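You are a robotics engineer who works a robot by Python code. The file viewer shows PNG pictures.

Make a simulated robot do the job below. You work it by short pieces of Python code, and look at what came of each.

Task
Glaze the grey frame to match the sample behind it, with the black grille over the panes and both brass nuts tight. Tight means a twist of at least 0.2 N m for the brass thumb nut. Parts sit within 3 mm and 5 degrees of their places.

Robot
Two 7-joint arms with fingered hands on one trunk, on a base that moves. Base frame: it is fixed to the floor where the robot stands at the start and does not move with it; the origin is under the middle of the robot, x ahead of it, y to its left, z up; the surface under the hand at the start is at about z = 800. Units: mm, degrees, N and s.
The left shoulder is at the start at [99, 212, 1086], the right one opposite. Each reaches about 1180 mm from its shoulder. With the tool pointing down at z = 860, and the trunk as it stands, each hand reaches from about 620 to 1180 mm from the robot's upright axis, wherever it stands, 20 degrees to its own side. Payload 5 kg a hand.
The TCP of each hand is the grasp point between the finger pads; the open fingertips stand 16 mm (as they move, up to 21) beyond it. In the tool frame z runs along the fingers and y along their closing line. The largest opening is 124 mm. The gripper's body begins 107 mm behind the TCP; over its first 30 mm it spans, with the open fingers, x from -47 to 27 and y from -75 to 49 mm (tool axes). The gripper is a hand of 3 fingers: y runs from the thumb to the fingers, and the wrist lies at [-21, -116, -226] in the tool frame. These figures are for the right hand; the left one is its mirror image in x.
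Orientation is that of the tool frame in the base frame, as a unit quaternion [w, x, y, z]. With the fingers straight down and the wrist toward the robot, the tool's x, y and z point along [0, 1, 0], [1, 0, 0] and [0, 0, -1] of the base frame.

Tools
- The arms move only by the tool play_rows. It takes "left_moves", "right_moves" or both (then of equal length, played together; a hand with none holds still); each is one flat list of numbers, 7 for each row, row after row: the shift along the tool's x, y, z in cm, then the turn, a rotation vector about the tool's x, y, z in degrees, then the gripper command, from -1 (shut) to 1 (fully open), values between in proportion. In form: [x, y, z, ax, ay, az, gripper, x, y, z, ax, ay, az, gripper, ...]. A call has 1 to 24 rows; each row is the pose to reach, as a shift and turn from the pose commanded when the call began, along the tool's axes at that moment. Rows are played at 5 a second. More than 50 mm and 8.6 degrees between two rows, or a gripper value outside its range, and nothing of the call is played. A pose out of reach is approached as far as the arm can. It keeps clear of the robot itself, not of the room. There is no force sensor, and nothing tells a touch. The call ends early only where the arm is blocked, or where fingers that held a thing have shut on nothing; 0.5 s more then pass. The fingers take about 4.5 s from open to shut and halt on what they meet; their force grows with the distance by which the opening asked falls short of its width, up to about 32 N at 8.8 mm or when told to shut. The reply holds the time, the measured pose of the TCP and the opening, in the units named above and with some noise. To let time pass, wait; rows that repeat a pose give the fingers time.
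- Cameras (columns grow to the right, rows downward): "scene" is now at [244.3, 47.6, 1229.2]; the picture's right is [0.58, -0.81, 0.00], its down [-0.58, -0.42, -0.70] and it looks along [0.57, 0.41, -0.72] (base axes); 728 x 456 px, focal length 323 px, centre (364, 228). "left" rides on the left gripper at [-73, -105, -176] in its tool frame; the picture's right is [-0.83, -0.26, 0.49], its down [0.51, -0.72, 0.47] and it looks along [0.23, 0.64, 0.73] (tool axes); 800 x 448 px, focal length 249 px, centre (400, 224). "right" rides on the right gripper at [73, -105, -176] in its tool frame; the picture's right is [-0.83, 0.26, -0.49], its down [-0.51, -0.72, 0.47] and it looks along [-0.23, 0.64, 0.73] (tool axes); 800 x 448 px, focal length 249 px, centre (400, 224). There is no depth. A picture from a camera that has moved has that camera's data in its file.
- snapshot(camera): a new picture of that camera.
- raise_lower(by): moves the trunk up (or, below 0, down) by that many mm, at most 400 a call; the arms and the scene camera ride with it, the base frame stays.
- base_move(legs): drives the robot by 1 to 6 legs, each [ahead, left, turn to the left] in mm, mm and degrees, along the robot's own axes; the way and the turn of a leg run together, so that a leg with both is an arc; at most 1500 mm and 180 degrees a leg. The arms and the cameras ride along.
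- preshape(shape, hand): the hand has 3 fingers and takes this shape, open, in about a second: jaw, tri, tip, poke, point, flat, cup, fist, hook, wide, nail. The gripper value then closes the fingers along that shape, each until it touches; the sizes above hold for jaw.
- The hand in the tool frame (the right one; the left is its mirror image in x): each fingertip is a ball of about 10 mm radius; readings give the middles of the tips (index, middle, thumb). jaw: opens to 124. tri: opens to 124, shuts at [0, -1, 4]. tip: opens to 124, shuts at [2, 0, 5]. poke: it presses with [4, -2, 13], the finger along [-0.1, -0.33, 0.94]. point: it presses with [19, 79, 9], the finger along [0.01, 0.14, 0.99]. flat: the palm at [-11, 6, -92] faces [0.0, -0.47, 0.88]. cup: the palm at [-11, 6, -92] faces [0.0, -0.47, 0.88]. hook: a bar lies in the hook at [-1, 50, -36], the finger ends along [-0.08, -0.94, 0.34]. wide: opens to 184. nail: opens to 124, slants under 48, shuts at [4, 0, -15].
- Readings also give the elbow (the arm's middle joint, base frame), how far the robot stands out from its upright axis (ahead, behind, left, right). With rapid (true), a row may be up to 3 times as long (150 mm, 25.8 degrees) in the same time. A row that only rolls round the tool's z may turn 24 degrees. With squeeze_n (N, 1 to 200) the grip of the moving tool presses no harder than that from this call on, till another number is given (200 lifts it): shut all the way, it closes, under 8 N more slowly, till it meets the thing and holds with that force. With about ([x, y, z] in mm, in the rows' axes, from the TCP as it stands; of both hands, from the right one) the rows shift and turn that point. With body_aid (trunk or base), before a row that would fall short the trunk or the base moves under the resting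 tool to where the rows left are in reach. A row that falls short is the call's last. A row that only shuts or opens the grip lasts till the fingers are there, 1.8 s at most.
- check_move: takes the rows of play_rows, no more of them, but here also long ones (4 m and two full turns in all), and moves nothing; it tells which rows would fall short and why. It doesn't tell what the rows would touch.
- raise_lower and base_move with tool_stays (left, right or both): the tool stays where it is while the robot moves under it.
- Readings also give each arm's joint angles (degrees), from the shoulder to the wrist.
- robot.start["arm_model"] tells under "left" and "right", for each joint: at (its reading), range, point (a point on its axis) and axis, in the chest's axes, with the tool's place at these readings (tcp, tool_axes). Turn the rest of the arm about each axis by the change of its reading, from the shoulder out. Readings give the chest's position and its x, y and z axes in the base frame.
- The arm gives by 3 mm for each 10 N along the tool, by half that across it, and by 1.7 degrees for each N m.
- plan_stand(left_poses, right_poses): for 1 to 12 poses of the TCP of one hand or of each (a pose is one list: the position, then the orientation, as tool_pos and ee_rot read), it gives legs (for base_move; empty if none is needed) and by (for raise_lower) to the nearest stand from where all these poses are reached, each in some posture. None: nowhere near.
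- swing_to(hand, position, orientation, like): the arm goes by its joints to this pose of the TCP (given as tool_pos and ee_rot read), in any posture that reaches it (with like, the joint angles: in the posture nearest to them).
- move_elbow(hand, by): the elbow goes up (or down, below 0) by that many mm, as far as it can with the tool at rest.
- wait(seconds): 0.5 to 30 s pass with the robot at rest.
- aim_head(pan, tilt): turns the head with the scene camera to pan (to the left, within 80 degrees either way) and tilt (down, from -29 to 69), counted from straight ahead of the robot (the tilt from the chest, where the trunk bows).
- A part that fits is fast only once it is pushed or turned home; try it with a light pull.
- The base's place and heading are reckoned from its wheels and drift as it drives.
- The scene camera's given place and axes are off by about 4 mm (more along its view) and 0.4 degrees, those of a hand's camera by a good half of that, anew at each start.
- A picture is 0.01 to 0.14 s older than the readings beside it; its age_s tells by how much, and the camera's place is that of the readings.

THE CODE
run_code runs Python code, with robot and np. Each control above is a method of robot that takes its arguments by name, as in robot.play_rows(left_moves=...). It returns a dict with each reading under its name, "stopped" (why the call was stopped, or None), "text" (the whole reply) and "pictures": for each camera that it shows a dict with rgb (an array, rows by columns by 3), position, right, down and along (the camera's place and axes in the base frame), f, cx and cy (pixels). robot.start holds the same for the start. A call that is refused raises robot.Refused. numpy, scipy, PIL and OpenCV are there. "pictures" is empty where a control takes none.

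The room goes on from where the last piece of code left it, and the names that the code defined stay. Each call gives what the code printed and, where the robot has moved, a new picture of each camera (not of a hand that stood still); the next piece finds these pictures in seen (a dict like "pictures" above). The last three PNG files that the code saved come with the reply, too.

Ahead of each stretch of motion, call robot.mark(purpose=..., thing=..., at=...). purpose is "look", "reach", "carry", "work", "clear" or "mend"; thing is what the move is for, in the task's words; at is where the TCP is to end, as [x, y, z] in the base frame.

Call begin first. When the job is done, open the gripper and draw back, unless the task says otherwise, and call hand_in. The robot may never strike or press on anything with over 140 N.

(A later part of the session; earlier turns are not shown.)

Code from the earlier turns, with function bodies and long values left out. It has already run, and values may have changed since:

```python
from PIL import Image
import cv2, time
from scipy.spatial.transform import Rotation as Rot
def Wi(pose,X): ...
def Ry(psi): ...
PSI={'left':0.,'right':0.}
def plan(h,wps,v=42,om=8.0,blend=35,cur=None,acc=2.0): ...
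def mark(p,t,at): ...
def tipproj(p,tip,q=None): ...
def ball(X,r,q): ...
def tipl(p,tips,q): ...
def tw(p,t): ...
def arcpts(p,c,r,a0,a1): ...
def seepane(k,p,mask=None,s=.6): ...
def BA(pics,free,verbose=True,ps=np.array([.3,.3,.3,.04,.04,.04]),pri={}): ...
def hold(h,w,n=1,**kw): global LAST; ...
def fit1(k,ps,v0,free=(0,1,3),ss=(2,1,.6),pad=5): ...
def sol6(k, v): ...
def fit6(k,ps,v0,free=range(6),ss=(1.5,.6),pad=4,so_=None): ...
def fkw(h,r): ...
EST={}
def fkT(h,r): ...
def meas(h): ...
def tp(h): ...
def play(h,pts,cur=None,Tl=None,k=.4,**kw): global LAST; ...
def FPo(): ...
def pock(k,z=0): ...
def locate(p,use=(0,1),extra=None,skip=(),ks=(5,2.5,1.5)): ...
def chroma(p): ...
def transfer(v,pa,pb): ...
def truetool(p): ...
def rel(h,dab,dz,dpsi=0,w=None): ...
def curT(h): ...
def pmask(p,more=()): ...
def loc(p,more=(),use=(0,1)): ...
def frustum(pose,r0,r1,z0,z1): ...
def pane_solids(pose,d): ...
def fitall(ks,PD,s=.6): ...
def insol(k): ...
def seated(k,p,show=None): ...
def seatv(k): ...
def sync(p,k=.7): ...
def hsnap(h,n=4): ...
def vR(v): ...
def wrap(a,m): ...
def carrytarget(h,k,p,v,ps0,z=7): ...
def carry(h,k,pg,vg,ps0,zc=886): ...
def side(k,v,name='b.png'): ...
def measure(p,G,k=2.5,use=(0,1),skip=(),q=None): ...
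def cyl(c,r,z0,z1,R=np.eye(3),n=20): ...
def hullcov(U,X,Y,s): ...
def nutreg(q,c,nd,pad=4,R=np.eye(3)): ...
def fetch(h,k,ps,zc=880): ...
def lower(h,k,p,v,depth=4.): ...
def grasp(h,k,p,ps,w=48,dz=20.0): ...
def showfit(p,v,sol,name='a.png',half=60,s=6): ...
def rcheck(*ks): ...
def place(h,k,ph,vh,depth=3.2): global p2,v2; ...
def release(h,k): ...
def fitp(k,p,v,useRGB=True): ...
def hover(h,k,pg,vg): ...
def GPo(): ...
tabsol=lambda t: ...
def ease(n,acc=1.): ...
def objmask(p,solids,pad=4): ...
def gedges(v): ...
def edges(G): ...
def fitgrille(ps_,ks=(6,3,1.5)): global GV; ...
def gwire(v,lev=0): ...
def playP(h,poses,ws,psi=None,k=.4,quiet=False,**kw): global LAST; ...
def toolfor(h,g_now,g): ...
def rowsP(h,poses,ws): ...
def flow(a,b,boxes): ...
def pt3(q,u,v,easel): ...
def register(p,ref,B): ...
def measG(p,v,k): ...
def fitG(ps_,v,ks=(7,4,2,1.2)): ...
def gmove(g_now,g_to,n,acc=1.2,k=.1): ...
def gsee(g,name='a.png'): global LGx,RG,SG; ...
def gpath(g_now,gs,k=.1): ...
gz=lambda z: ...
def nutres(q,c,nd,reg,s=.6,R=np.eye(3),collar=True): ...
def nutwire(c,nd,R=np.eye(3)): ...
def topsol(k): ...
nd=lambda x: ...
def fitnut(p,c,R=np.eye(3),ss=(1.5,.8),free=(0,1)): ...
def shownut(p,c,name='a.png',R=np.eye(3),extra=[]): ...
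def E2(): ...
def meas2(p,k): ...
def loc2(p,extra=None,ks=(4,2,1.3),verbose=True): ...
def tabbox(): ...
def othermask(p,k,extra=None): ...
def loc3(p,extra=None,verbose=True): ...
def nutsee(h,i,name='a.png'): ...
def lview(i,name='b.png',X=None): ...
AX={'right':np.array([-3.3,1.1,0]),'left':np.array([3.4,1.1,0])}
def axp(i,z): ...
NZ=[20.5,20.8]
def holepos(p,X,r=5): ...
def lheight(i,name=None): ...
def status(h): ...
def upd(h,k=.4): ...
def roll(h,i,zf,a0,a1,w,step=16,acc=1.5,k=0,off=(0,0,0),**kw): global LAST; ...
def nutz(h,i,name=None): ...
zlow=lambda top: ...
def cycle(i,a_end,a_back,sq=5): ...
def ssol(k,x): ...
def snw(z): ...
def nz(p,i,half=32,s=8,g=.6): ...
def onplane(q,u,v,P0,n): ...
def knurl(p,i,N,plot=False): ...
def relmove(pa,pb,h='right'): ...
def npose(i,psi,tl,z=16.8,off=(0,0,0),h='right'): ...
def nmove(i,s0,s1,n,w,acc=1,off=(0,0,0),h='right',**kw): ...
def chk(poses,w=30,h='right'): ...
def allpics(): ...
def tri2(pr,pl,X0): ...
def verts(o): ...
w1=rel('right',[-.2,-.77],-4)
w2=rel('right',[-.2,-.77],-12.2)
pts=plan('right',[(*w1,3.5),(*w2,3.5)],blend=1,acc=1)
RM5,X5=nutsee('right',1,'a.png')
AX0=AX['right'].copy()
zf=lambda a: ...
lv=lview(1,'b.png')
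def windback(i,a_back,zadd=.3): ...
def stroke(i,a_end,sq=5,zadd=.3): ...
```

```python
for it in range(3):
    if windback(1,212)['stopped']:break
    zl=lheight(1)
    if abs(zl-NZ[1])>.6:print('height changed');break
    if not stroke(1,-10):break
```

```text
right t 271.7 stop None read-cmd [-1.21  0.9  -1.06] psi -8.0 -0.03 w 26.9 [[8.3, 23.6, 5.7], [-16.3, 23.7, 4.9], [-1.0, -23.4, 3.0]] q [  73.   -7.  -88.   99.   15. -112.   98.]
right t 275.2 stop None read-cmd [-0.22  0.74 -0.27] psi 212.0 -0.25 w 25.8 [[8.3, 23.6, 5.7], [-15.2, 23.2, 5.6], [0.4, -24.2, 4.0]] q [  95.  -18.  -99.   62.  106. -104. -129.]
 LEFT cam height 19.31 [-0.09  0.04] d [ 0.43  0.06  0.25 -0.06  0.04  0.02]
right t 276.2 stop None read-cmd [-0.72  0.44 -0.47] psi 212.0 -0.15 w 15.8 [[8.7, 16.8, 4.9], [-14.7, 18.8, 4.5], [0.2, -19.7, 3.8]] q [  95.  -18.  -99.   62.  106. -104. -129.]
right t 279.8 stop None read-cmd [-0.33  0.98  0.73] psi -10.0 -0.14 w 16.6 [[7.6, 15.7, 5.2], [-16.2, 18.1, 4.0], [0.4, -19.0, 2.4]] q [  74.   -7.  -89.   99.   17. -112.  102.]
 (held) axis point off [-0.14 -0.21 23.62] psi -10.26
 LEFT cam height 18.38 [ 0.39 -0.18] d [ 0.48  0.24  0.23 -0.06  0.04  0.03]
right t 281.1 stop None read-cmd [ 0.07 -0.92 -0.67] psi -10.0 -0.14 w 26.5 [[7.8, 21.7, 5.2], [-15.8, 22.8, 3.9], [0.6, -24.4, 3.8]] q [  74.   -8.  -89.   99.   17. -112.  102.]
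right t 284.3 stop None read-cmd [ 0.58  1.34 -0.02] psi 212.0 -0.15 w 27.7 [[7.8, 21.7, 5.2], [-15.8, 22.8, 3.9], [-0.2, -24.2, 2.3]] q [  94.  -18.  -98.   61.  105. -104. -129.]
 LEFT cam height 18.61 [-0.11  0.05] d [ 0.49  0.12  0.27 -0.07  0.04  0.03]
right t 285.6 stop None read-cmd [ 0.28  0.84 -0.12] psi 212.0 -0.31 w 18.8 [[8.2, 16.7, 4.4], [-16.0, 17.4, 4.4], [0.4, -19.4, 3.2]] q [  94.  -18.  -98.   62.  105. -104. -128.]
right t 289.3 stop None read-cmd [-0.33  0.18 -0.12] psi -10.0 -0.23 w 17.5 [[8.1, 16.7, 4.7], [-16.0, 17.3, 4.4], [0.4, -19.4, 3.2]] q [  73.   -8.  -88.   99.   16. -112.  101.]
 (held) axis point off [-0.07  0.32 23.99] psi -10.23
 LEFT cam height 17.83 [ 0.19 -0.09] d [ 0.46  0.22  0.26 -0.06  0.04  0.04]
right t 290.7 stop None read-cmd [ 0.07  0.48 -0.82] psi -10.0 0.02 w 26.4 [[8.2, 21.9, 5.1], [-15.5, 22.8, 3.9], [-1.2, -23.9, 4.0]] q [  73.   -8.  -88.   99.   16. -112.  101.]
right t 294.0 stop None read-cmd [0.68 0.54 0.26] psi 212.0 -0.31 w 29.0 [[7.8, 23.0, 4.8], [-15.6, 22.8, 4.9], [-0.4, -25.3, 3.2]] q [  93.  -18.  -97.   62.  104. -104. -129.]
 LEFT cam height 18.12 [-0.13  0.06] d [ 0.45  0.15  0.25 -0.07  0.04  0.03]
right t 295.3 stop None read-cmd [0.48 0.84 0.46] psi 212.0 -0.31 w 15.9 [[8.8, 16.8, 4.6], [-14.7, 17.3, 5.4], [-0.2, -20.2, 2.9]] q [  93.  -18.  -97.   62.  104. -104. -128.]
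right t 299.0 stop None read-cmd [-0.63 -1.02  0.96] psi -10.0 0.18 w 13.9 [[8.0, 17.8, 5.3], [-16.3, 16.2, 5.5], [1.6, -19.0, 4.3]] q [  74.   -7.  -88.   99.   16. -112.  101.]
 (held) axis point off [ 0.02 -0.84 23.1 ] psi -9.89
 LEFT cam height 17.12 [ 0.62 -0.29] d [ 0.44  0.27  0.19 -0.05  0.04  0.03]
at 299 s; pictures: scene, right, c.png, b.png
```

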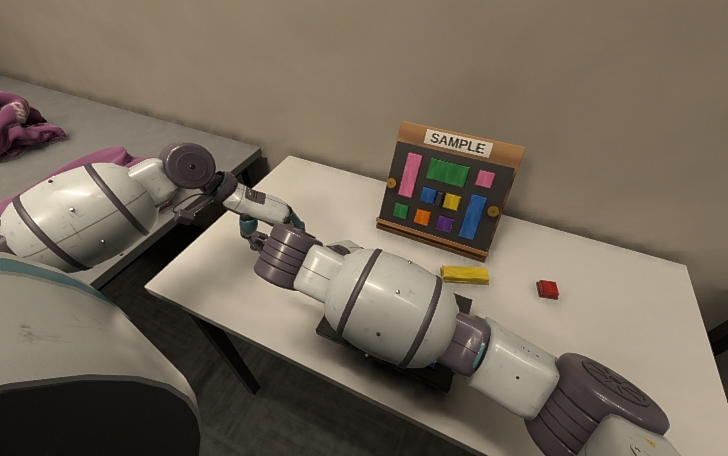

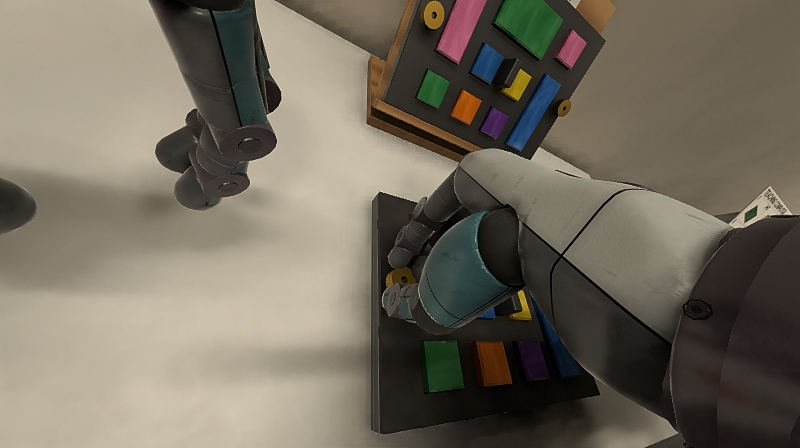

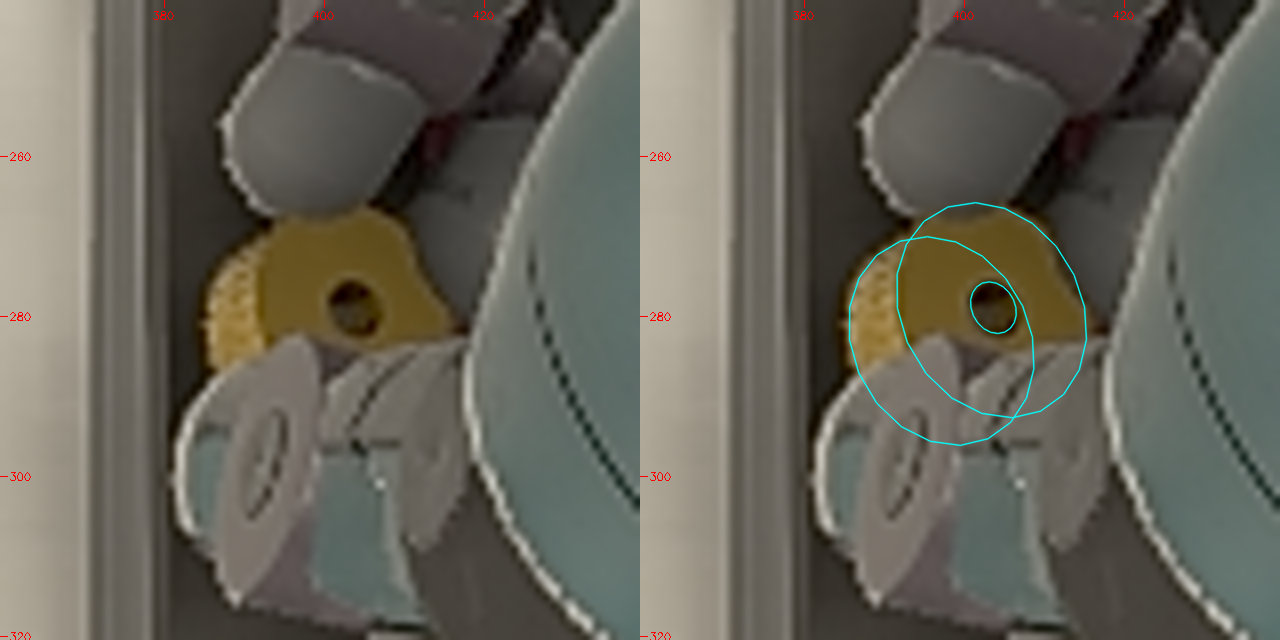

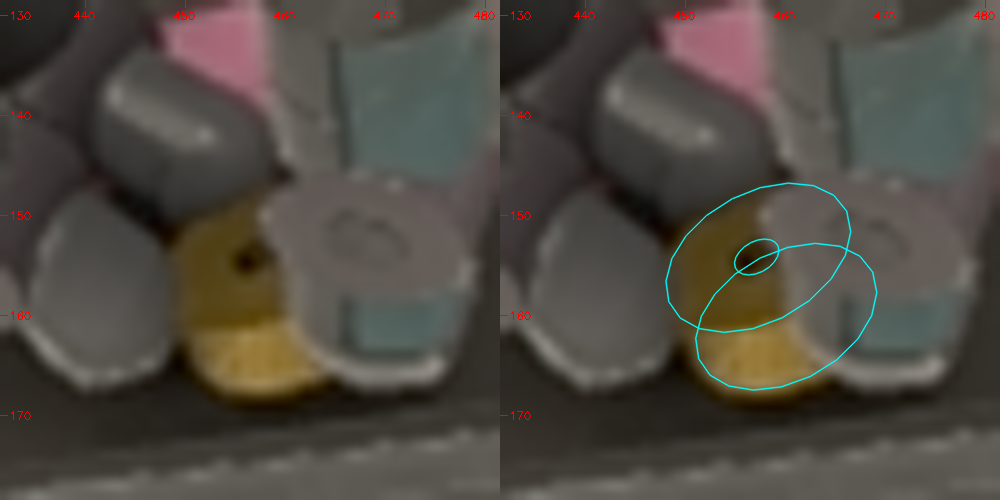

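```python
NZ[1]=17.45
windback(1,214);NZ[1]=lheight(1,'a.png')
stroke(1,-12)
```

```text
right t 300.4 stop None read-cmd [-0.53 -1.02  0.56] psi -10.0 0.18 w 26.0 [[8.7, 23.5, 5.1], [-16.3, 22.5, 4.2], [-0.2, -24.8, 4.6]] q [  74.   -7.  -89.   99.   16. -112.  101.]
right t 303.7 stop None read-cmd [-0.49  2.05  0.29] psi 214.0 -0.05 w 26.7 [[8.2, 22.2, 5.6], [-16.9, 22.8, 5.8], [-0.6, -24.1, 3.3]] q [  94.  -18.  -98.   61.  104. -105. -130.]
 LEFT cam height 17.74 [-0.47  0.22] d [ 0.5   0.32  0.23 -0.08  0.05  0.02]
right t 304.9 stop None read-cmd [-0.59 -0.45 -0.11] psi 214.0 0.05 w 15.9 [[7.5, 16.4, 5.5], [-16.3, 18.6, 4.9], [-0.5, -20.1, 2.9]] q [  94.  -18.  -98.   61.  104. -105. -130.]
right t 308.6 stop None read-cmd [-0.15  1.47  1.59] psi -12.0 -0.18 w 16.4 [[7.9, 14.7, 5.3], [-14.5, 18.2, 4.9], [0.5, -18.0, 2.7]] q [  73.   -8.  -88.   98.   16. -113.  102.]
 (held) axis point off [ 0.52  0.19 24.03] psi -12.28
 LEFT cam height 16.48 [ 2.33 -1.1 ] d [ 0.44  0.36  0.18 -0.06  0.04  0.03]
at 309 s; pictures: scene, a.png, c.png, b.png
```

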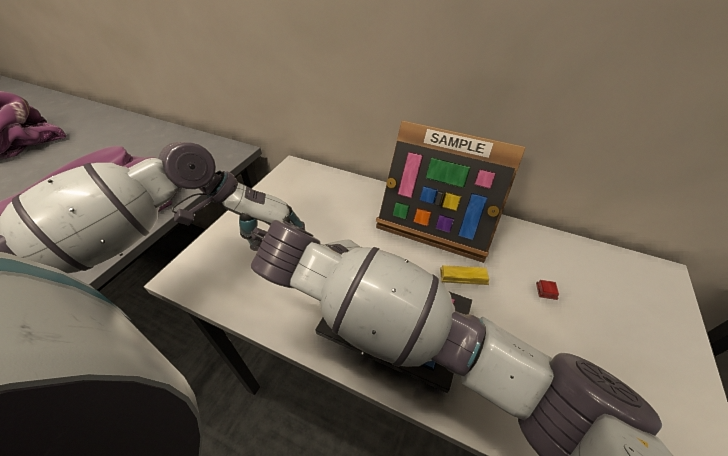

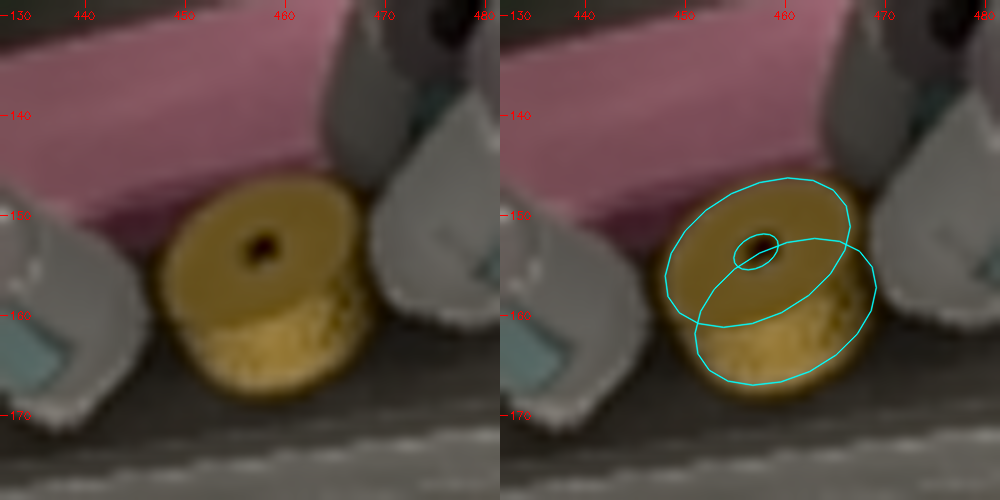

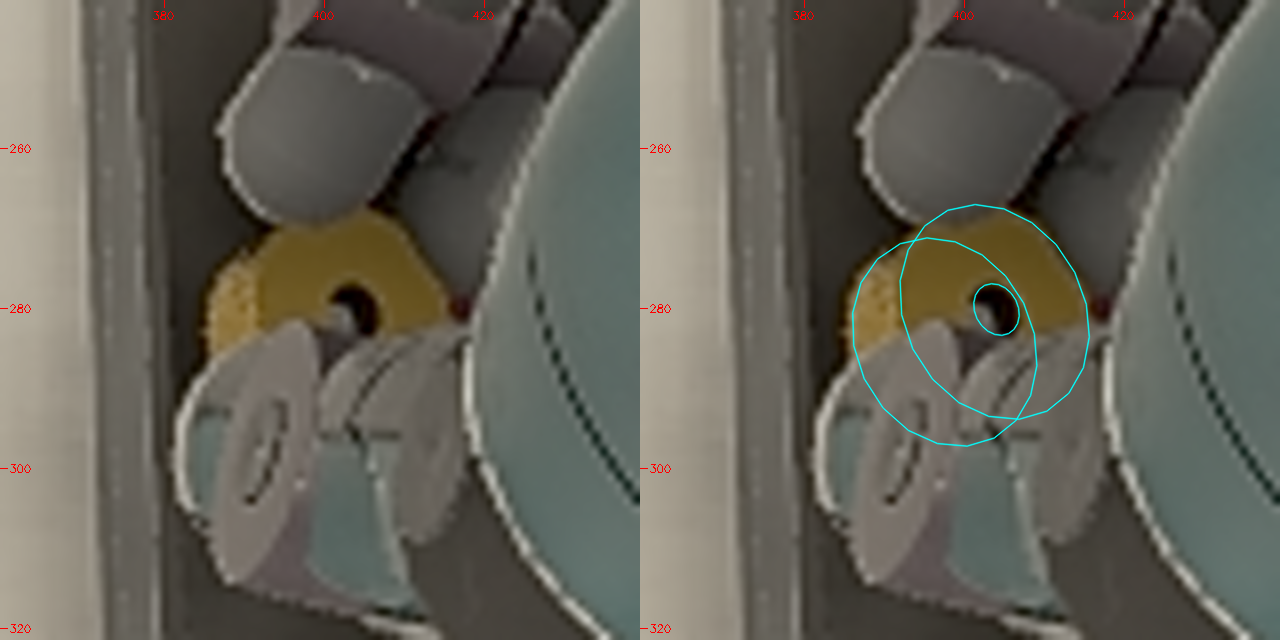

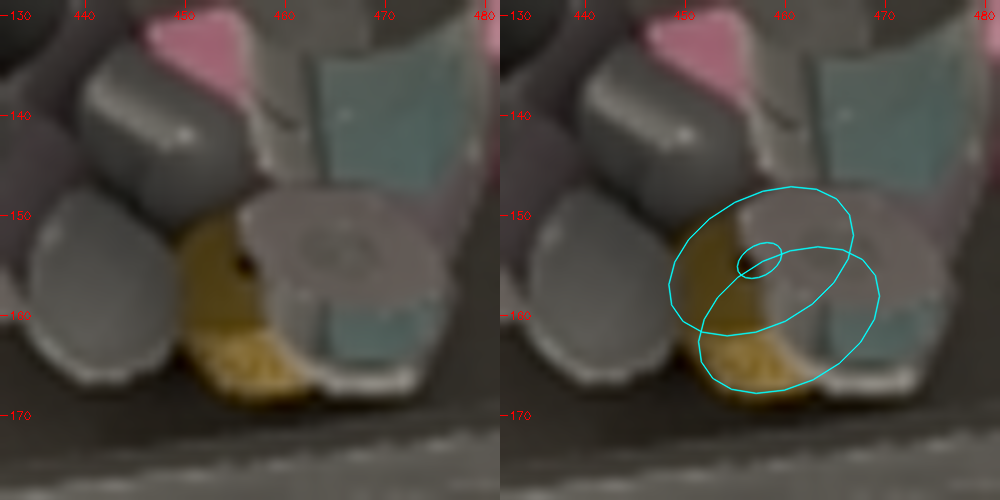

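```python
NZ[1]=16.95
for tl in (10,8,6,4):
    print(tl,chk([npose(1,a,tl,16.5) for a in (48,36,24,14,8,2,-4)],27).split('\n')[0][:250])
for tl in (10,8,6):
    print('hi',tl,chk([npose(1,60,0,21),npose(1,140,0,21)]+[npose(1,a,tl,16.5) for a in (205,195,185,175,165,155,150)],27).split('\n')[0][:250])
def clear(psi,tl,z=16.5,tips=((8.3,16.5,5),(-16,17.5,5),(0,-19.5,3.3)),i=1):
    P,T=npose(i,psi,tl,z);o=[]
    for t in tips:
        l=Wi(FPo(),P+T@np.array(t))-Wi(FPo(),axp(i,0));db=max(0,l[1]+22.2);o+=[round(np.hypot(db,l[2]-8.9),1),round(l[2],1)]
    return o
for tl in (0,6,10):
    for a in (56,48,36,24,12,4,-4,205,195,185,175,165,155,145):print(tl,a,[float(x) for x in clear(a,tl)],'open',[float(x) for x in clear(a,tl,tips=((8.3,23,5),(-16,23.3,5),(0,-24.5,3.5)))[::2]])
```

```text
10 every row is in reach
8 every row is in reach
6 every row is in reach
4 every row is in reach
hi 10 every row is in reach
hi 8 every row is in reach
hi 6 every row is in reach
0 56 [41.8, 15.5, 25.7, 15.5, 13.0, 17.2] open [46.4, 29.6, 10.4]
0 48 [41.3, 15.5, 22.9, 15.5, 15.0, 17.2] open [45.1, 26.2, 12.4]
0 36 [39.8, 15.5, 18.8, 15.5, 18.5, 17.2] open [42.5, 21.1, 16.5]
0 24 [37.5, 15.5, 15.0, 15.5, 22.4, 17.2] open [39.0, 16.2, 21.3]
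0 12 [34.7, 15.5, 11.8, 15.5, 26.5, 17.2] open [34.8, 11.9, 26.3]
0 4 [32.5, 15.5, 10.1, 15.5, 29.2, 17.2] open [31.7, 9.5, 29.7]
0 -4 [30.1, 15.5, 8.7, 15.5, 31.8, 17.2] open [28.5, 7.8, 33.0]
0 205 [9.8, 15.5, 31.3, 15.5, 25.4, 17.2] open [8.7, 29.9, 26.4]
0 195 [11.6, 15.5, 34.4, 15.5, 22.0, 17.2] open [11.3, 34.0, 22.2]
0 185 [13.9, 15.5, 37.1, 15.5, 18.7, 17.2] open [14.6, 37.7, 18.1]
0 175 [16.7, 15.5, 39.5, 15.5, 15.7, 17.2] open [18.3, 41.1, 14.4]
0 165 [19.7, 15.5, 41.3, 15.5, 13.1, 17.2] open [22.4, 43.9, 11.4]
0 155 [22.9, 15.5, 42.6, 15.5, 11.1, 17.2] open [26.5, 46.0, 9.3]
0 145 [26.1, 15.5, 43.3, 15.5, 9.7, 17.2] open [30.6, 47.5, 8.2]
6 56 [41.3, 13.5, 25.5, 15.2, 13.9, 18.5] open [45.8, 29.4, 11.8]
6 48 [40.8, 13.6, 22.8, 15.5, 15.7, 18.2] open [44.6, 26.0, 13.4]
6 36 [39.3, 13.7, 18.9, 16.0, 18.8, 17.8] open [42.0, 21.1, 17.0]
6 24 [37.1, 14.0, 15.4, 16.4, 22.5, 17.3] open [38.5, 16.5, 21.4]
6 12 [34.3, 14.3, 12.5, 16.8, 26.4, 16.9] open [34.4, 12.6, 26.3]
6 4 [32.2, 14.5, 11.1, 17.0, 29.1, 16.6] open [31.4, 10.7, 29.6]
6 -4 [29.8, 14.8, 10.1, 17.2, 31.6, 16.3] open [28.2, 9.5, 32.8]
6 205 [10.9, 17.1, 31.0, 14.6, 25.4, 17.0] open [10.1, 29.6, 26.4]
6 195 [12.4, 16.8, 34.0, 14.3, 22.1, 17.4] open [12.1, 33.6, 22.3]
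6 185 [14.4, 16.5, 36.7, 14.0, 19.0, 17.8] open [15.0, 37.3, 18.5]
6 175 [16.9, 16.2, 39.0, 13.8, 16.3, 18.1] open [18.5, 40.6, 15.2]
6 165 [19.7, 15.9, 40.9, 13.6, 14.1, 18.5] open [22.3, 43.4, 12.6]
6 155 [22.8, 15.5, 42.1, 13.4, 12.4, 18.7] open [26.3, 45.5, 11.0]
6 145 [25.9, 15.2, 42.8, 13.3, 11.4, 19.0] open [30.3, 46.9, 10.4]
10 56 [41.0, 12.2, 25.3, 15.1, 14.6, 19.3] open [45.4, 29.1, 12.8]
10 48 [40.4, 12.3, 22.7, 15.6, 16.2, 18.9] open [44.2, 25.9, 14.2]
10 36 [39.0, 12.6, 19.0, 16.3, 19.1, 18.2] open [41.6, 21.1, 17.4]
10 24 [36.8, 13.0, 15.7, 17.0, 22.6, 17.4] open [38.2, 16.7, 21.6]
10 12 [34.0, 13.5, 13.1, 17.7, 26.4, 16.7] open [34.1, 13.2, 26.2]
10 4 [31.9, 13.8, 11.9, 18.1, 29.0, 16.2] open [31.1, 11.6, 29.4]
10 -4 [29.6, 14.3, 11.1, 18.4, 31.5, 15.7] open [28.0, 10.6, 32.6]
10 205 [11.7, 18.1, 30.7, 14.1, 25.4, 16.9] open [11.1, 29.4, 26.3]
10 195 [13.0, 17.7, 33.7, 13.5, 22.2, 17.5] open [12.7, 33.3, 22.4]
10 185 [14.8, 17.2, 36.4, 13.0, 19.3, 18.1] open [15.3, 37.0, 18.8]
10 175 [17.1, 16.7, 38.7, 12.6, 16.8, 18.7] open [18.6, 40.2, 15.7]
10 165 [19.8, 16.2, 40.5, 12.3, 14.8, 19.3] open [22.3, 43.0, 13.4]
10 155 [22.7, 15.6, 41.8, 12.1, 13.3, 19.8] open [26.2, 45.1, 12.2]
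10 145 [25.7, 15.0, 42.4, 11.9, 12.5, 20.2] open [30.1, 46.5, 11.8]
at 309 s; pictures: scene
```

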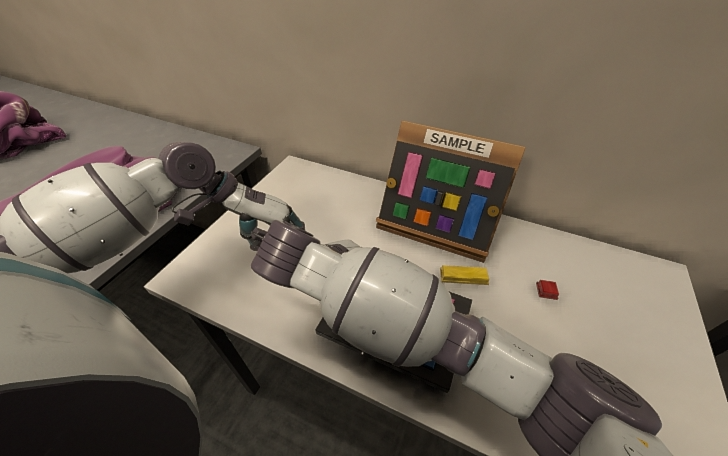

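```python
mark('work','brass nut',axp(1,20.5));hold('right',27,1)
u=ease(10,1.5);poses=[npose(1,-12+68*t,9*t,np.interp(-12+68*t,[-12,10,48],[20.6,20.,16.4])) for t in u]
txt=chk(poses,27);print(txt[:100]);assert 'every row' in txt
playP('right',poses,[27]*10,56,k=0)
pa,_=nutz('right',1,'a.png');lheight(1,'b.png')
```

```text
right t 309.8 stop None read-cmd [ 0.35 -0.03  0.49] psi -12.0 -0.18 w 26.8 [[8.7, 21.8, 4.5], [-15.2, 22.2, 4.8], [1.1, -24.0, 3.3]] q [  73.   -8.  -88.   98.   16. -113.  102.]
every row is in reach
right fingertips at the last pose, as now bent (base frame): [[484.0, 341.0, 8
right t 312.4 stop None read-cmd [-0.77  0.8   0.19] psi 56.0 -0.29 w 28.2 [[9.1, 22.8, 5.2], [-15.8, 24.0, 5.4], [-0.8, -24.2, 2.9]] q [ 87.   2. -95. 104.  38. -74.  49.]
 NUT top 17.10 axis point off [ 0.59  0.05 19.25] psi 55.80
 LEFT cam height 17.64 [ 0.38 -0.18] d [ 0.01  0.14  0.35 -0.08 -0.02  0.02]
at 312 s; pictures: scene, right, a.png, b.png
```

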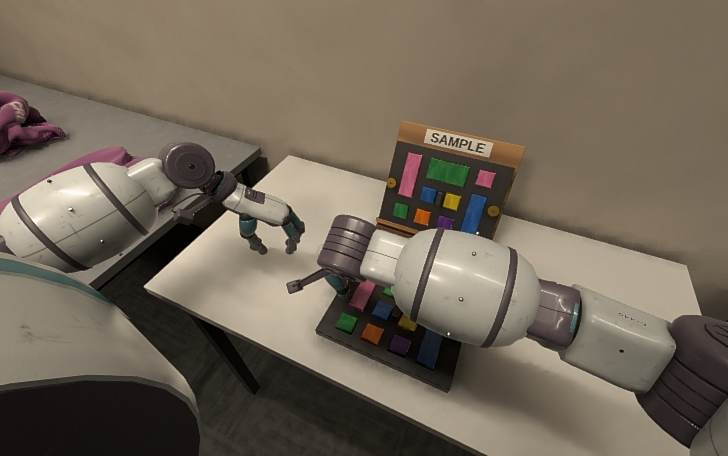

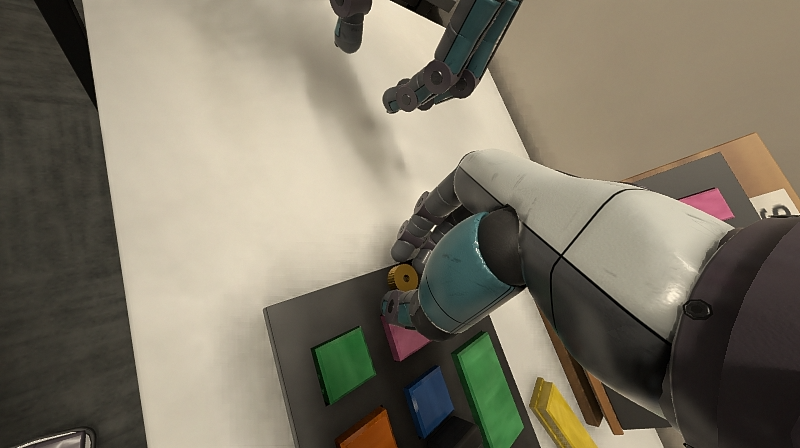

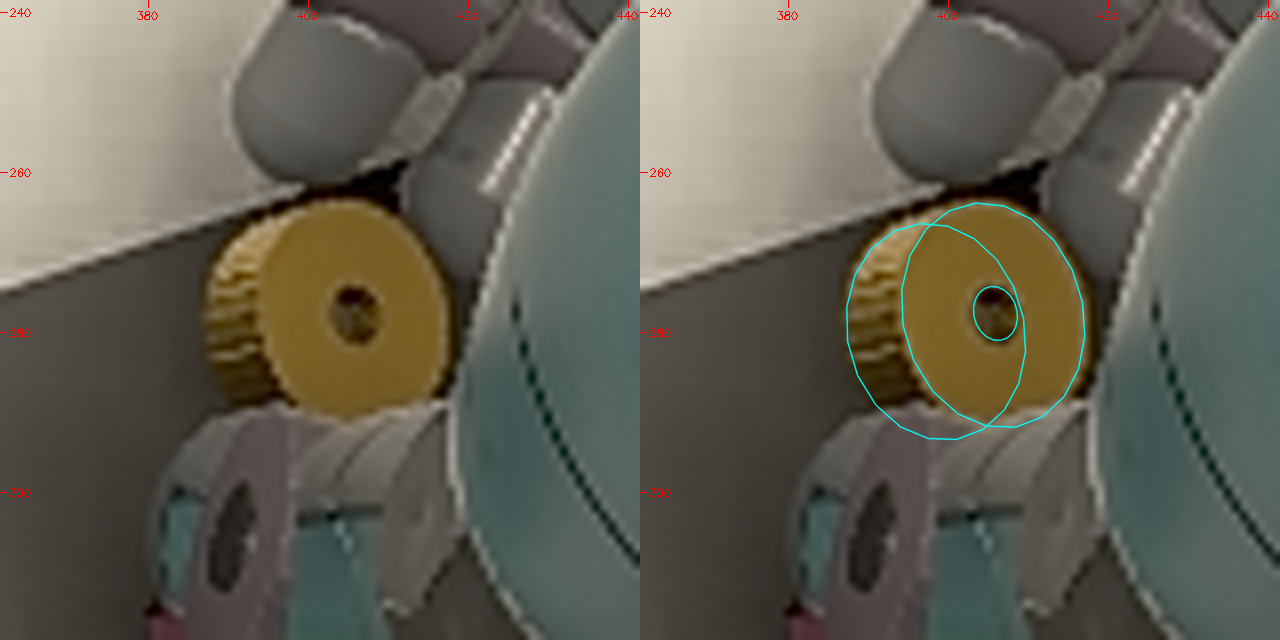

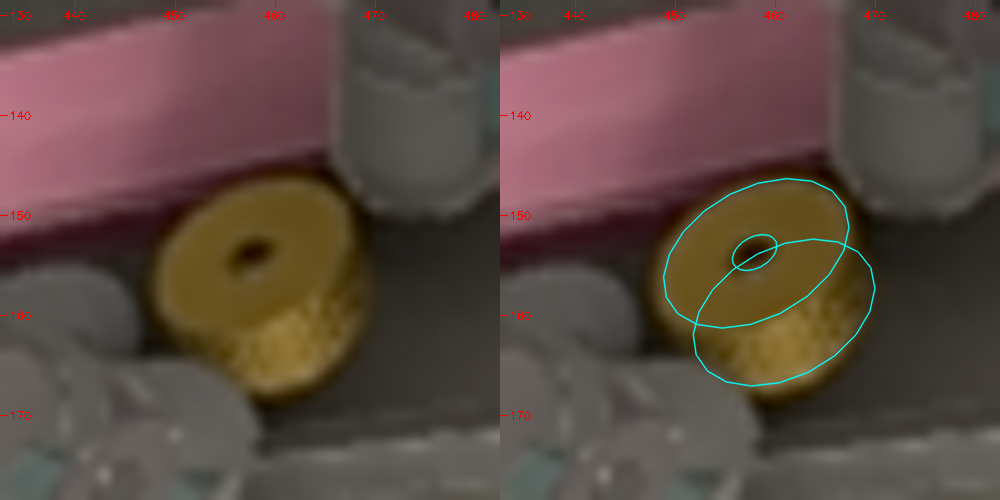

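```python
hold('right',0,1,squeeze_n=26)
nmove(1,(56,9,16.4),(2,9,16.4),9,0)
pb,_=nutz('right',1,'a.png');P,T=truetool(pb);print('nut axis in tool',T.T@(axp(1,16)-P),'rot off',np.degrees(Rot.from_matrix(EST['right'][1].T@T).as_rotvec()))
for t in np.array(LAST['right_fingertips']):print('   ',Wi(FPo(),P+T@t)-Wi(FPo(),axp(1,0)))
lv=lview(1,'b.png');print(lv['d'])
```

```text
right t 313.9 stop None read-cmd [-1.47 -0.   -0.41] psi 56.0 -0.07 w 17.3 [[7.9, 17.0, 4.0], [-15.9, 15.7, 4.7], [0.3, -17.6, 3.2]] q [ 87.   2. -95. 104.  38. -74.  49.]
right t 316.2 stop None read-cmd [-1.41  3.19 -0.41] psi 2.0 0.28 w 16.0 [[9.0, 12.5, 2.9], [-16.0, 19.2, 5.6], [0.9, -15.2, 1.5]] q [  77.   -9.  -92.   97.   18. -110.   89.]
 (held) axis point off [-1.12  3.66 19.  ] psi 2.41
nut axis in tool [-6.5   2.    3.55] rot off [ 0.29  0.16 -0.43]
    [12.7  13.68 14.48]
    [ 15.57 -12.15  15.73]
    [-15.89  10.1   16.58]
[ 0.52 -0.33 -0.09  0.04  0.06 -0.  ]
at 316 s; pictures: scene, right, a.png, b.png
```

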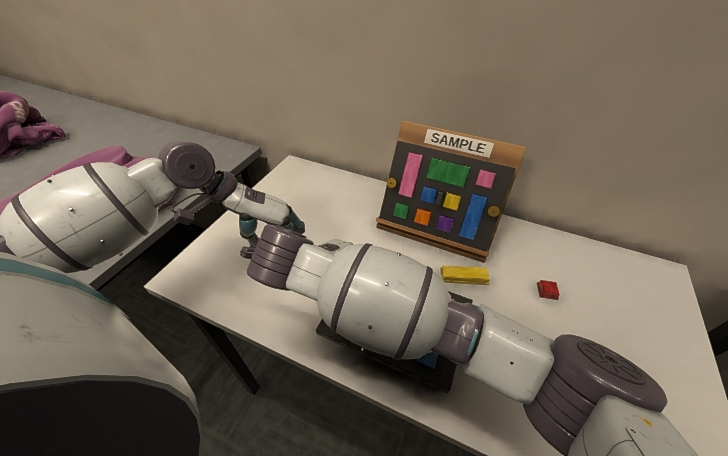

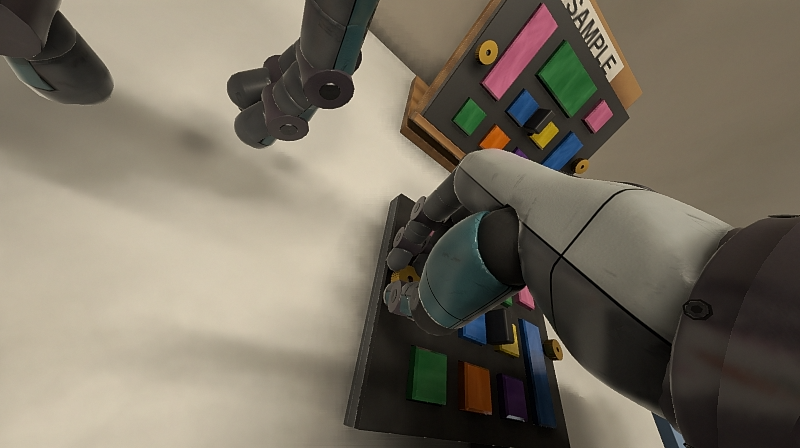

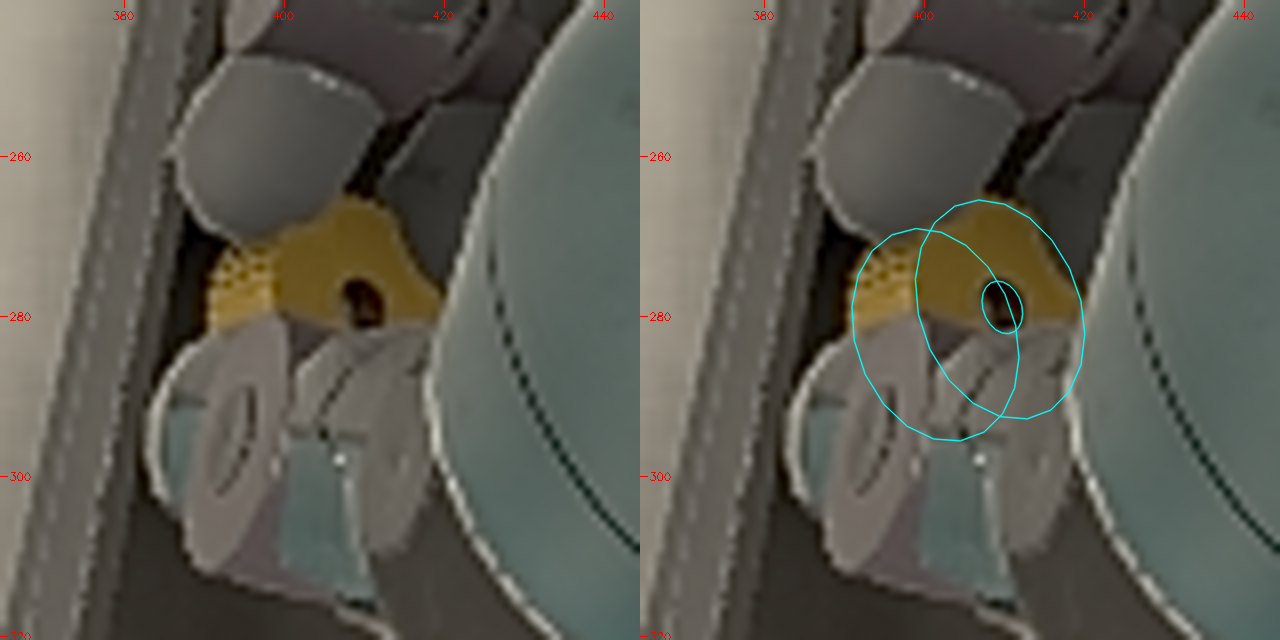

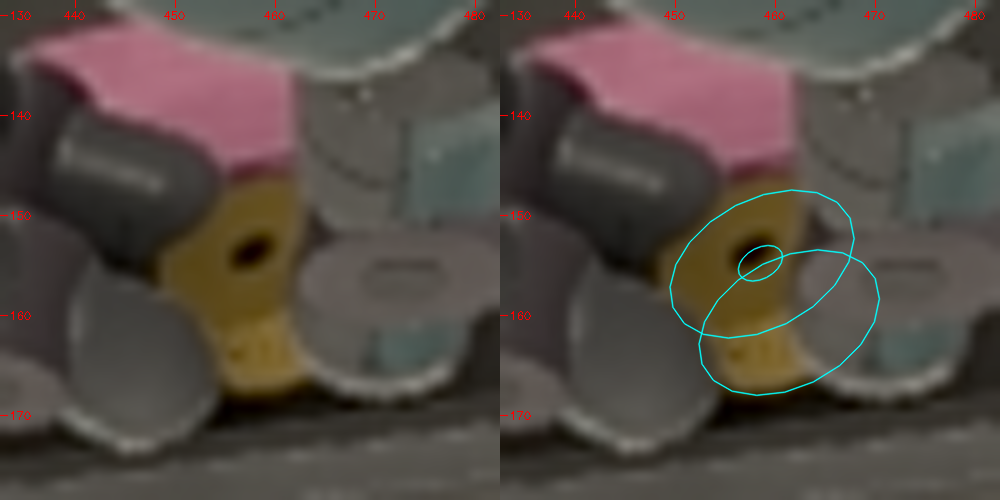

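```python
pb=hsnap('right',10);loc3(pb,verbose=False);lb=hsnap('left',10)
P,T=EST['right'];mark('clear','brass nut',P+[0,0,2])
playP('right',[(P+[0,0,2],T)]*2,[20,27],2,k=0)
pc,_=nutz('right',1,'a.png');x=relmove(pb,pc);print('less the commanded lift',x[:3]-T.T@[0,0,2])
P,T=truetool(pc)
for t in np.array(LAST['right_fingertips']):print('   ',Wi(FPo(),P+T@t)-Wi(FPo(),axp(1,0)))
lheight(1,'b.png')
```

```text
right t 317.7 stop None read-cmd [-1.11 -0.61  0.29] psi 2.0 -0.05 w 27.4 [[8.6, 19.8, 3.6], [-15.9, 24.3, 4.6], [0.5, -23.1, 2.6]] q [  77.   -9.  -92.   97.   18. -111.   89.]
 NUT top 17.34 axis point off [ 0.33  0.45 21.57] psi 1.90
  hand moved (tool axes) [-3.16  1.54 -3.77 -0.35  0.11  0.74] sd [0.15 0.05 0.16 0.02 0.01 0.02] 134 20
less the commanded lift [-2.85  1.49 -1.8 ]
    [20.75  8.48 16.61]
    [ 21.31 -16.27  19.55]
    [-22.89   7.47  17.82]
 LEFT cam height 17.00 [ 0.01 -0.  ] d [ 0.3   0.24  0.05 -0.03  0.03 -0.  ]
at 318 s; pictures: scene, right, a.png, b.png
```

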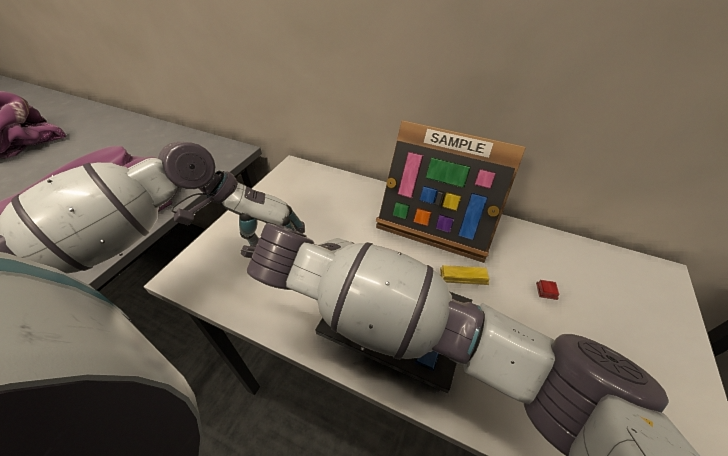

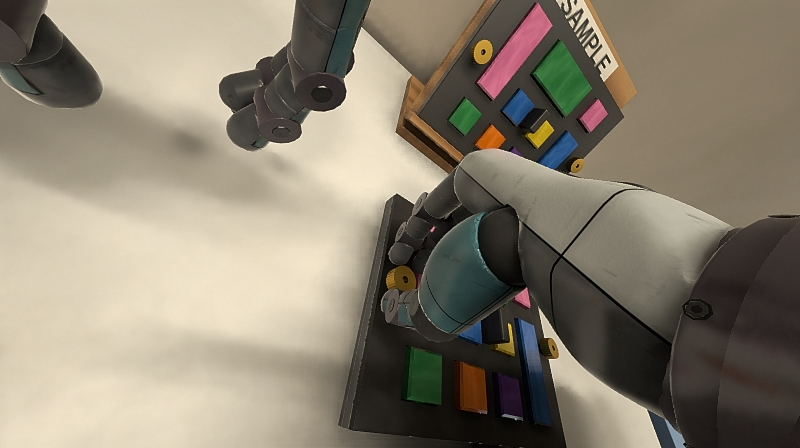

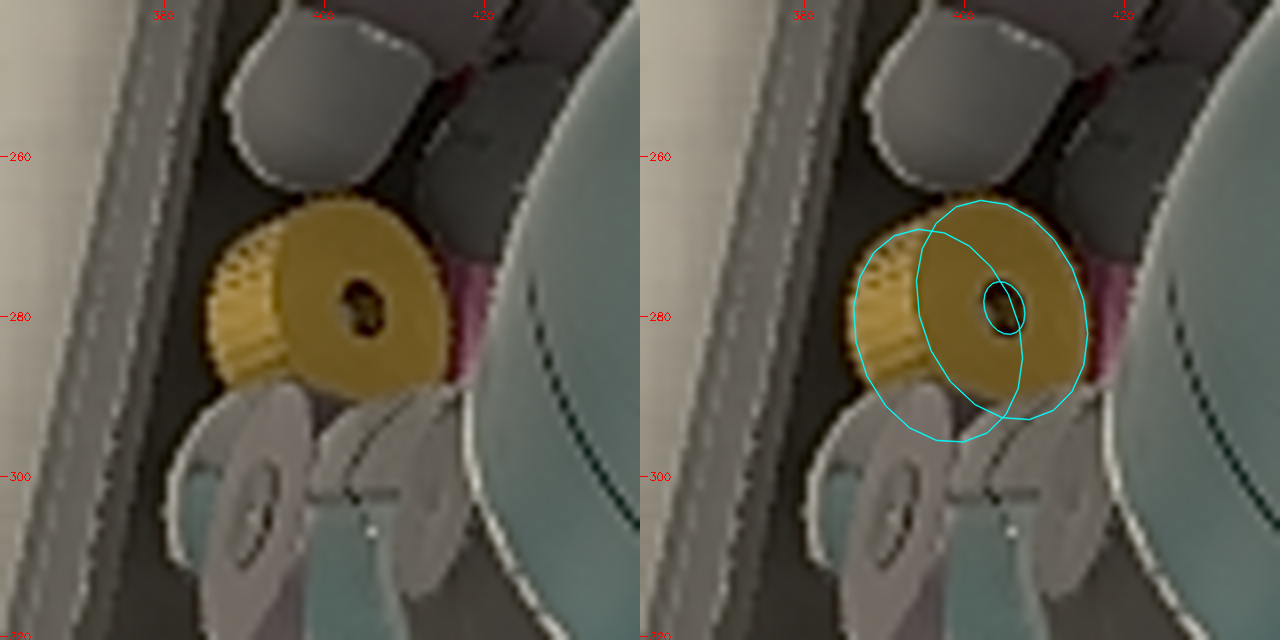

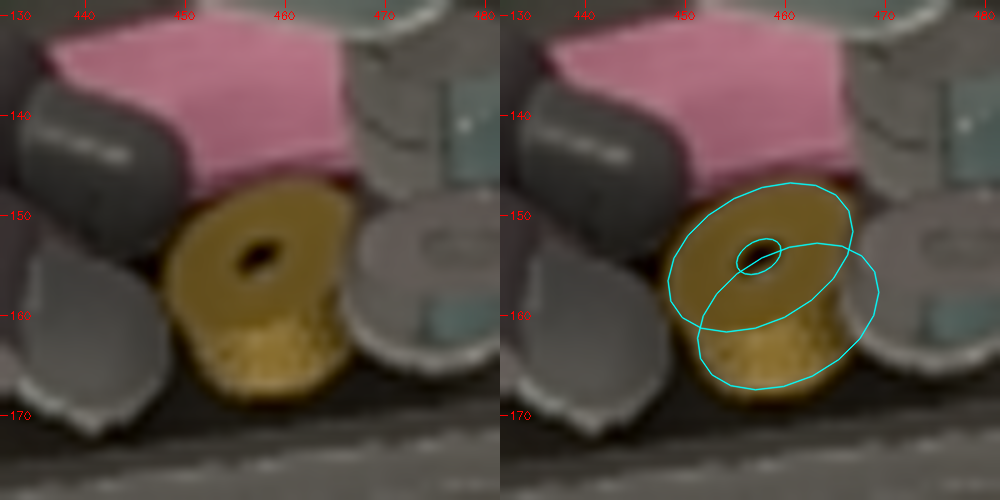

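```python
NZ[1]=17.0
for nm,p in(('before',pa),('held',pb),('after',pc)):
    r_=knurl(p,1,36);F=np.abs(np.fft.rfft(r_.sum(0)));print(nm,'peak N',np.argsort(-F[20:70])[:4]+20)
for N in(30,32,36,40):
    print(N);[knurl(p,1,N) for p in(pa,pb,pc)]
ra=[knurl(p,1,36) for p in(pa,pb,pc)]
I=np.vstack([np.vstack([r_,np.full((1,720),-99)]) for r_ in ra])[:,140:560];Image.fromarray(cv2.resize(np.clip(128+I*6,0,255).astype(np.uint8),None,fx=3,fy=10,interpolation=cv2.INTER_NEAREST)).save('a.png')
```

```text
knurl angle 8.96 of 10.0 deg, strength 5365, coherence 0.34
before peak N [33 34 32 31]
  knurl angle 5.81 of 10.0 deg, strength 1984, coherence 0.34
held peak N [31 32 30 33]
  knurl angle 2.44 of 10.0 deg, strength 2014, coherence 0.21
after peak N [30 31 29 32]
30
  knurl angle 0.71 of 12.0 deg, strength 5593, coherence 0.35
  knurl angle 10.78 of 12.0 deg, strength 2516, coherence 0.43
  knurl angle 9.73 of 12.0 deg, strength 4859, coherence 0.50
32
  knurl angle 10.95 of 11.2 deg, strength 8273, coherence 0.52
  knurl angle 5.20 of 11.2 deg, strength 2534, coherence 0.43
  knurl angle 5.51 of 11.2 deg, strength 3738, coherence 0.39
36
  knurl angle 8.96 of 10.0 deg, strength 5365, coherence 0.34
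  knurl angle 5.81 of 10.0 deg, strength 1984, coherence 0.34
  knurl angle 2.44 of 10.0 deg, strength 2014, coherence 0.21
40
  knurl angle 2.42 of 9.0 deg, strength 865, coherence 0.05
  knurl angle 6.39 of 9.0 deg, strength 1146, coherence 0.19
  knurl angle 5.66 of 9.0 deg, strength 1563, coherence 0.16
  knurl angle 8.96 of 10.0 deg, strength 5365, coherence 0.34
  knurl angle 5.81 of 10.0 deg, strength 1984, coherence 0.34
  knurl angle 2.44 of 10.0 deg, strength 2014, coherence 0.21
at 318 s; pictures: a.png
```

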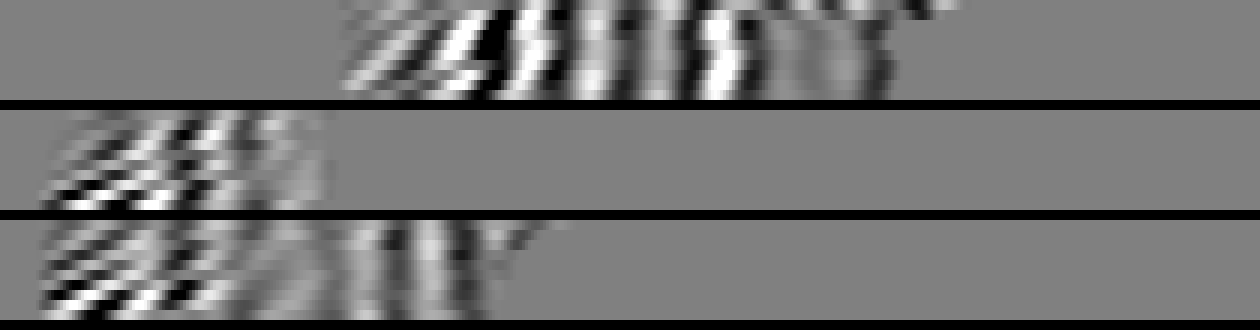

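```python
mark('work','brass nut',axp(1,20.7))
nmove(1,(2,9,18.4),(58,8,16.8),8,27)
pa,_=nutz('right',1)
hold('right',0,1,squeeze_n=26)
nmove(1,(58,8,16.8),(17,8,16.8),7,0)
pb,_=nutz('right',1,'a.png');P,T=truetool(pb);print('nut axis in tool',T.T@(axp(1,16)-P),'rot off',np.degrees(Rot.from_matrix(EST['right'][1].T@T).as_rotvec()))
for t in np.array(LAST['right_fingertips']):print('   ',Wi(FPo(),P+T@t)-Wi(FPo(),axp(1,0)))
```

```text
right t 319.8 stop None read-cmd [-0.45  0.78  0.24] psi 58.0 -0.25 w 25.8 [[8.8, 23.1, 5.2], [-15.9, 24.3, 4.6], [0.0, -24.5, 3.8]] q [ 86.   3. -94. 104.  38. -73.  46.]
 NUT top 17.07 axis point off [-0.05  0.19 19.99] psi 57.69
right t 321.1 stop None read-cmd [-0.45 -1.02  0.04] psi 58.0 -0.25 w 15.3 [[8.8, 17.8, 3.7], [-15.8, 16.9, 5.3], [1.2, -17.2, 2.8]] q [ 86.   3. -94. 104.  38. -73.  46.]
right t 322.9 stop None read-cmd [-1.82  2.37  0.28] psi 17.0 0.62 w 14.1 [[8.9, 13.8, 3.5], [-15.6, 18.7, 5.6], [-7.1, -16.0, 4.0]] q [  80.   -5.  -93.  102.   22. -100.   80.]
 (held) axis point off [-2.29  1.32 19.57] psi 17.45
nut axis in tool [-4.74  2.96  3.77] rot off [ 0.25  0.07 -0.47]
    [ 9.24 14.66 14.18]
    [16.84 -9.21 15.36]
    [-18.58  -4.44  16.47]
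at 323 s; pictures: scene, right, a.png
```

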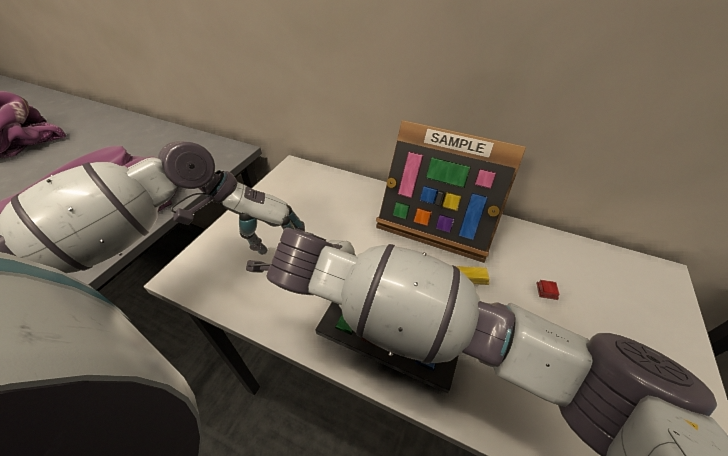

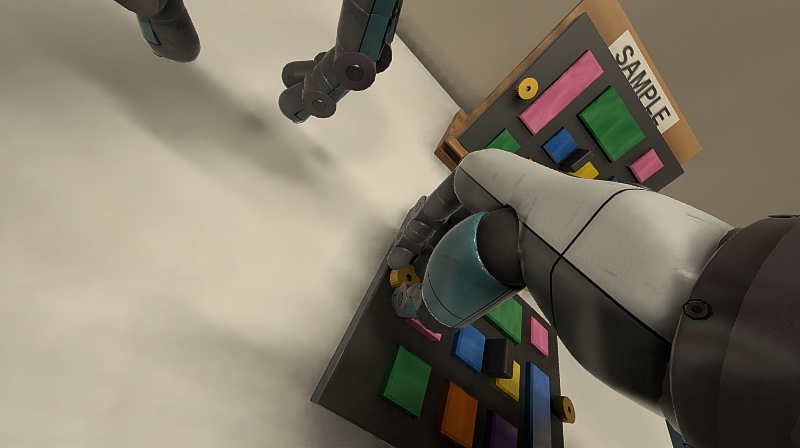

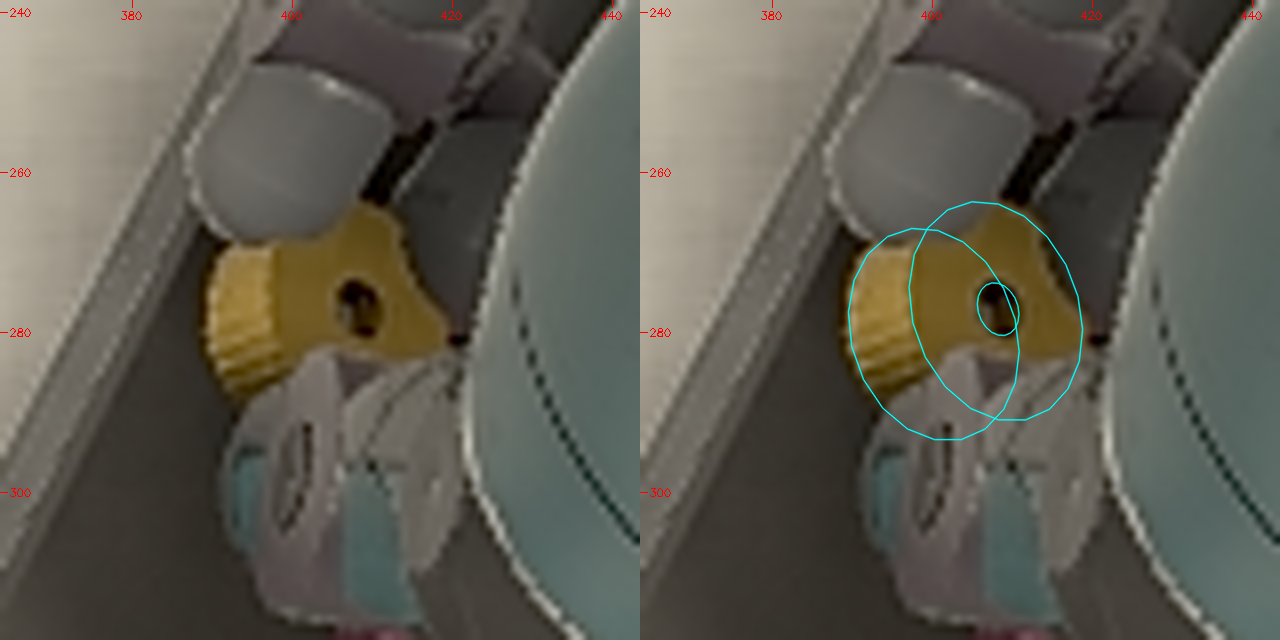

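```python
pb=hsnap('right',8);loc3(pb,verbose=False)
mark('clear','brass nut',EST['right'][0]);hold('right',27,1)
pc,_=nutz('right',1,'a.png');x=relmove(pb,pc)
P,T=truetool(pb);r_=T.T@(axp(1,16)-P)/1000;F=-x[:3]/[.15,.15,.3];tq=-x[3:]/1.7-np.cross(r_,F);print('force',F,'twist about the stud %.2f Nm'%(tq@(T.T@[0,0,1])))
lheight(1,'b.png')
```

```text
right t 324.4 stop None read-cmd [-1.62 -0.73 -0.92] psi 17.0 -0.12 w 29.0 [[8.6, 23.9, 4.8], [-15.4, 23.2, 4.8], [-1.4, -24.9, 3.7]] q [  80.   -5.  -93.  102.   21. -101.   80.]
 NUT top 17.52 axis point off [-0.02 -0.79 20.01] psi 16.92
  hand moved (tool axes) [-2.36  1.79 -0.9  -0.2  -0.11  0.63] sd [0.12 0.05 0.12 0.02 0.01 0.01] 121 22
force [ 15.76 -11.96   2.99] twist about the stud 0.37 Nm
 LEFT cam height 17.07 [-0.01  0.01] d [ 0.33  0.12  0.18 -0.04  0.02  0.03]
at 324 s; pictures: scene, right, a.png, b.png
```

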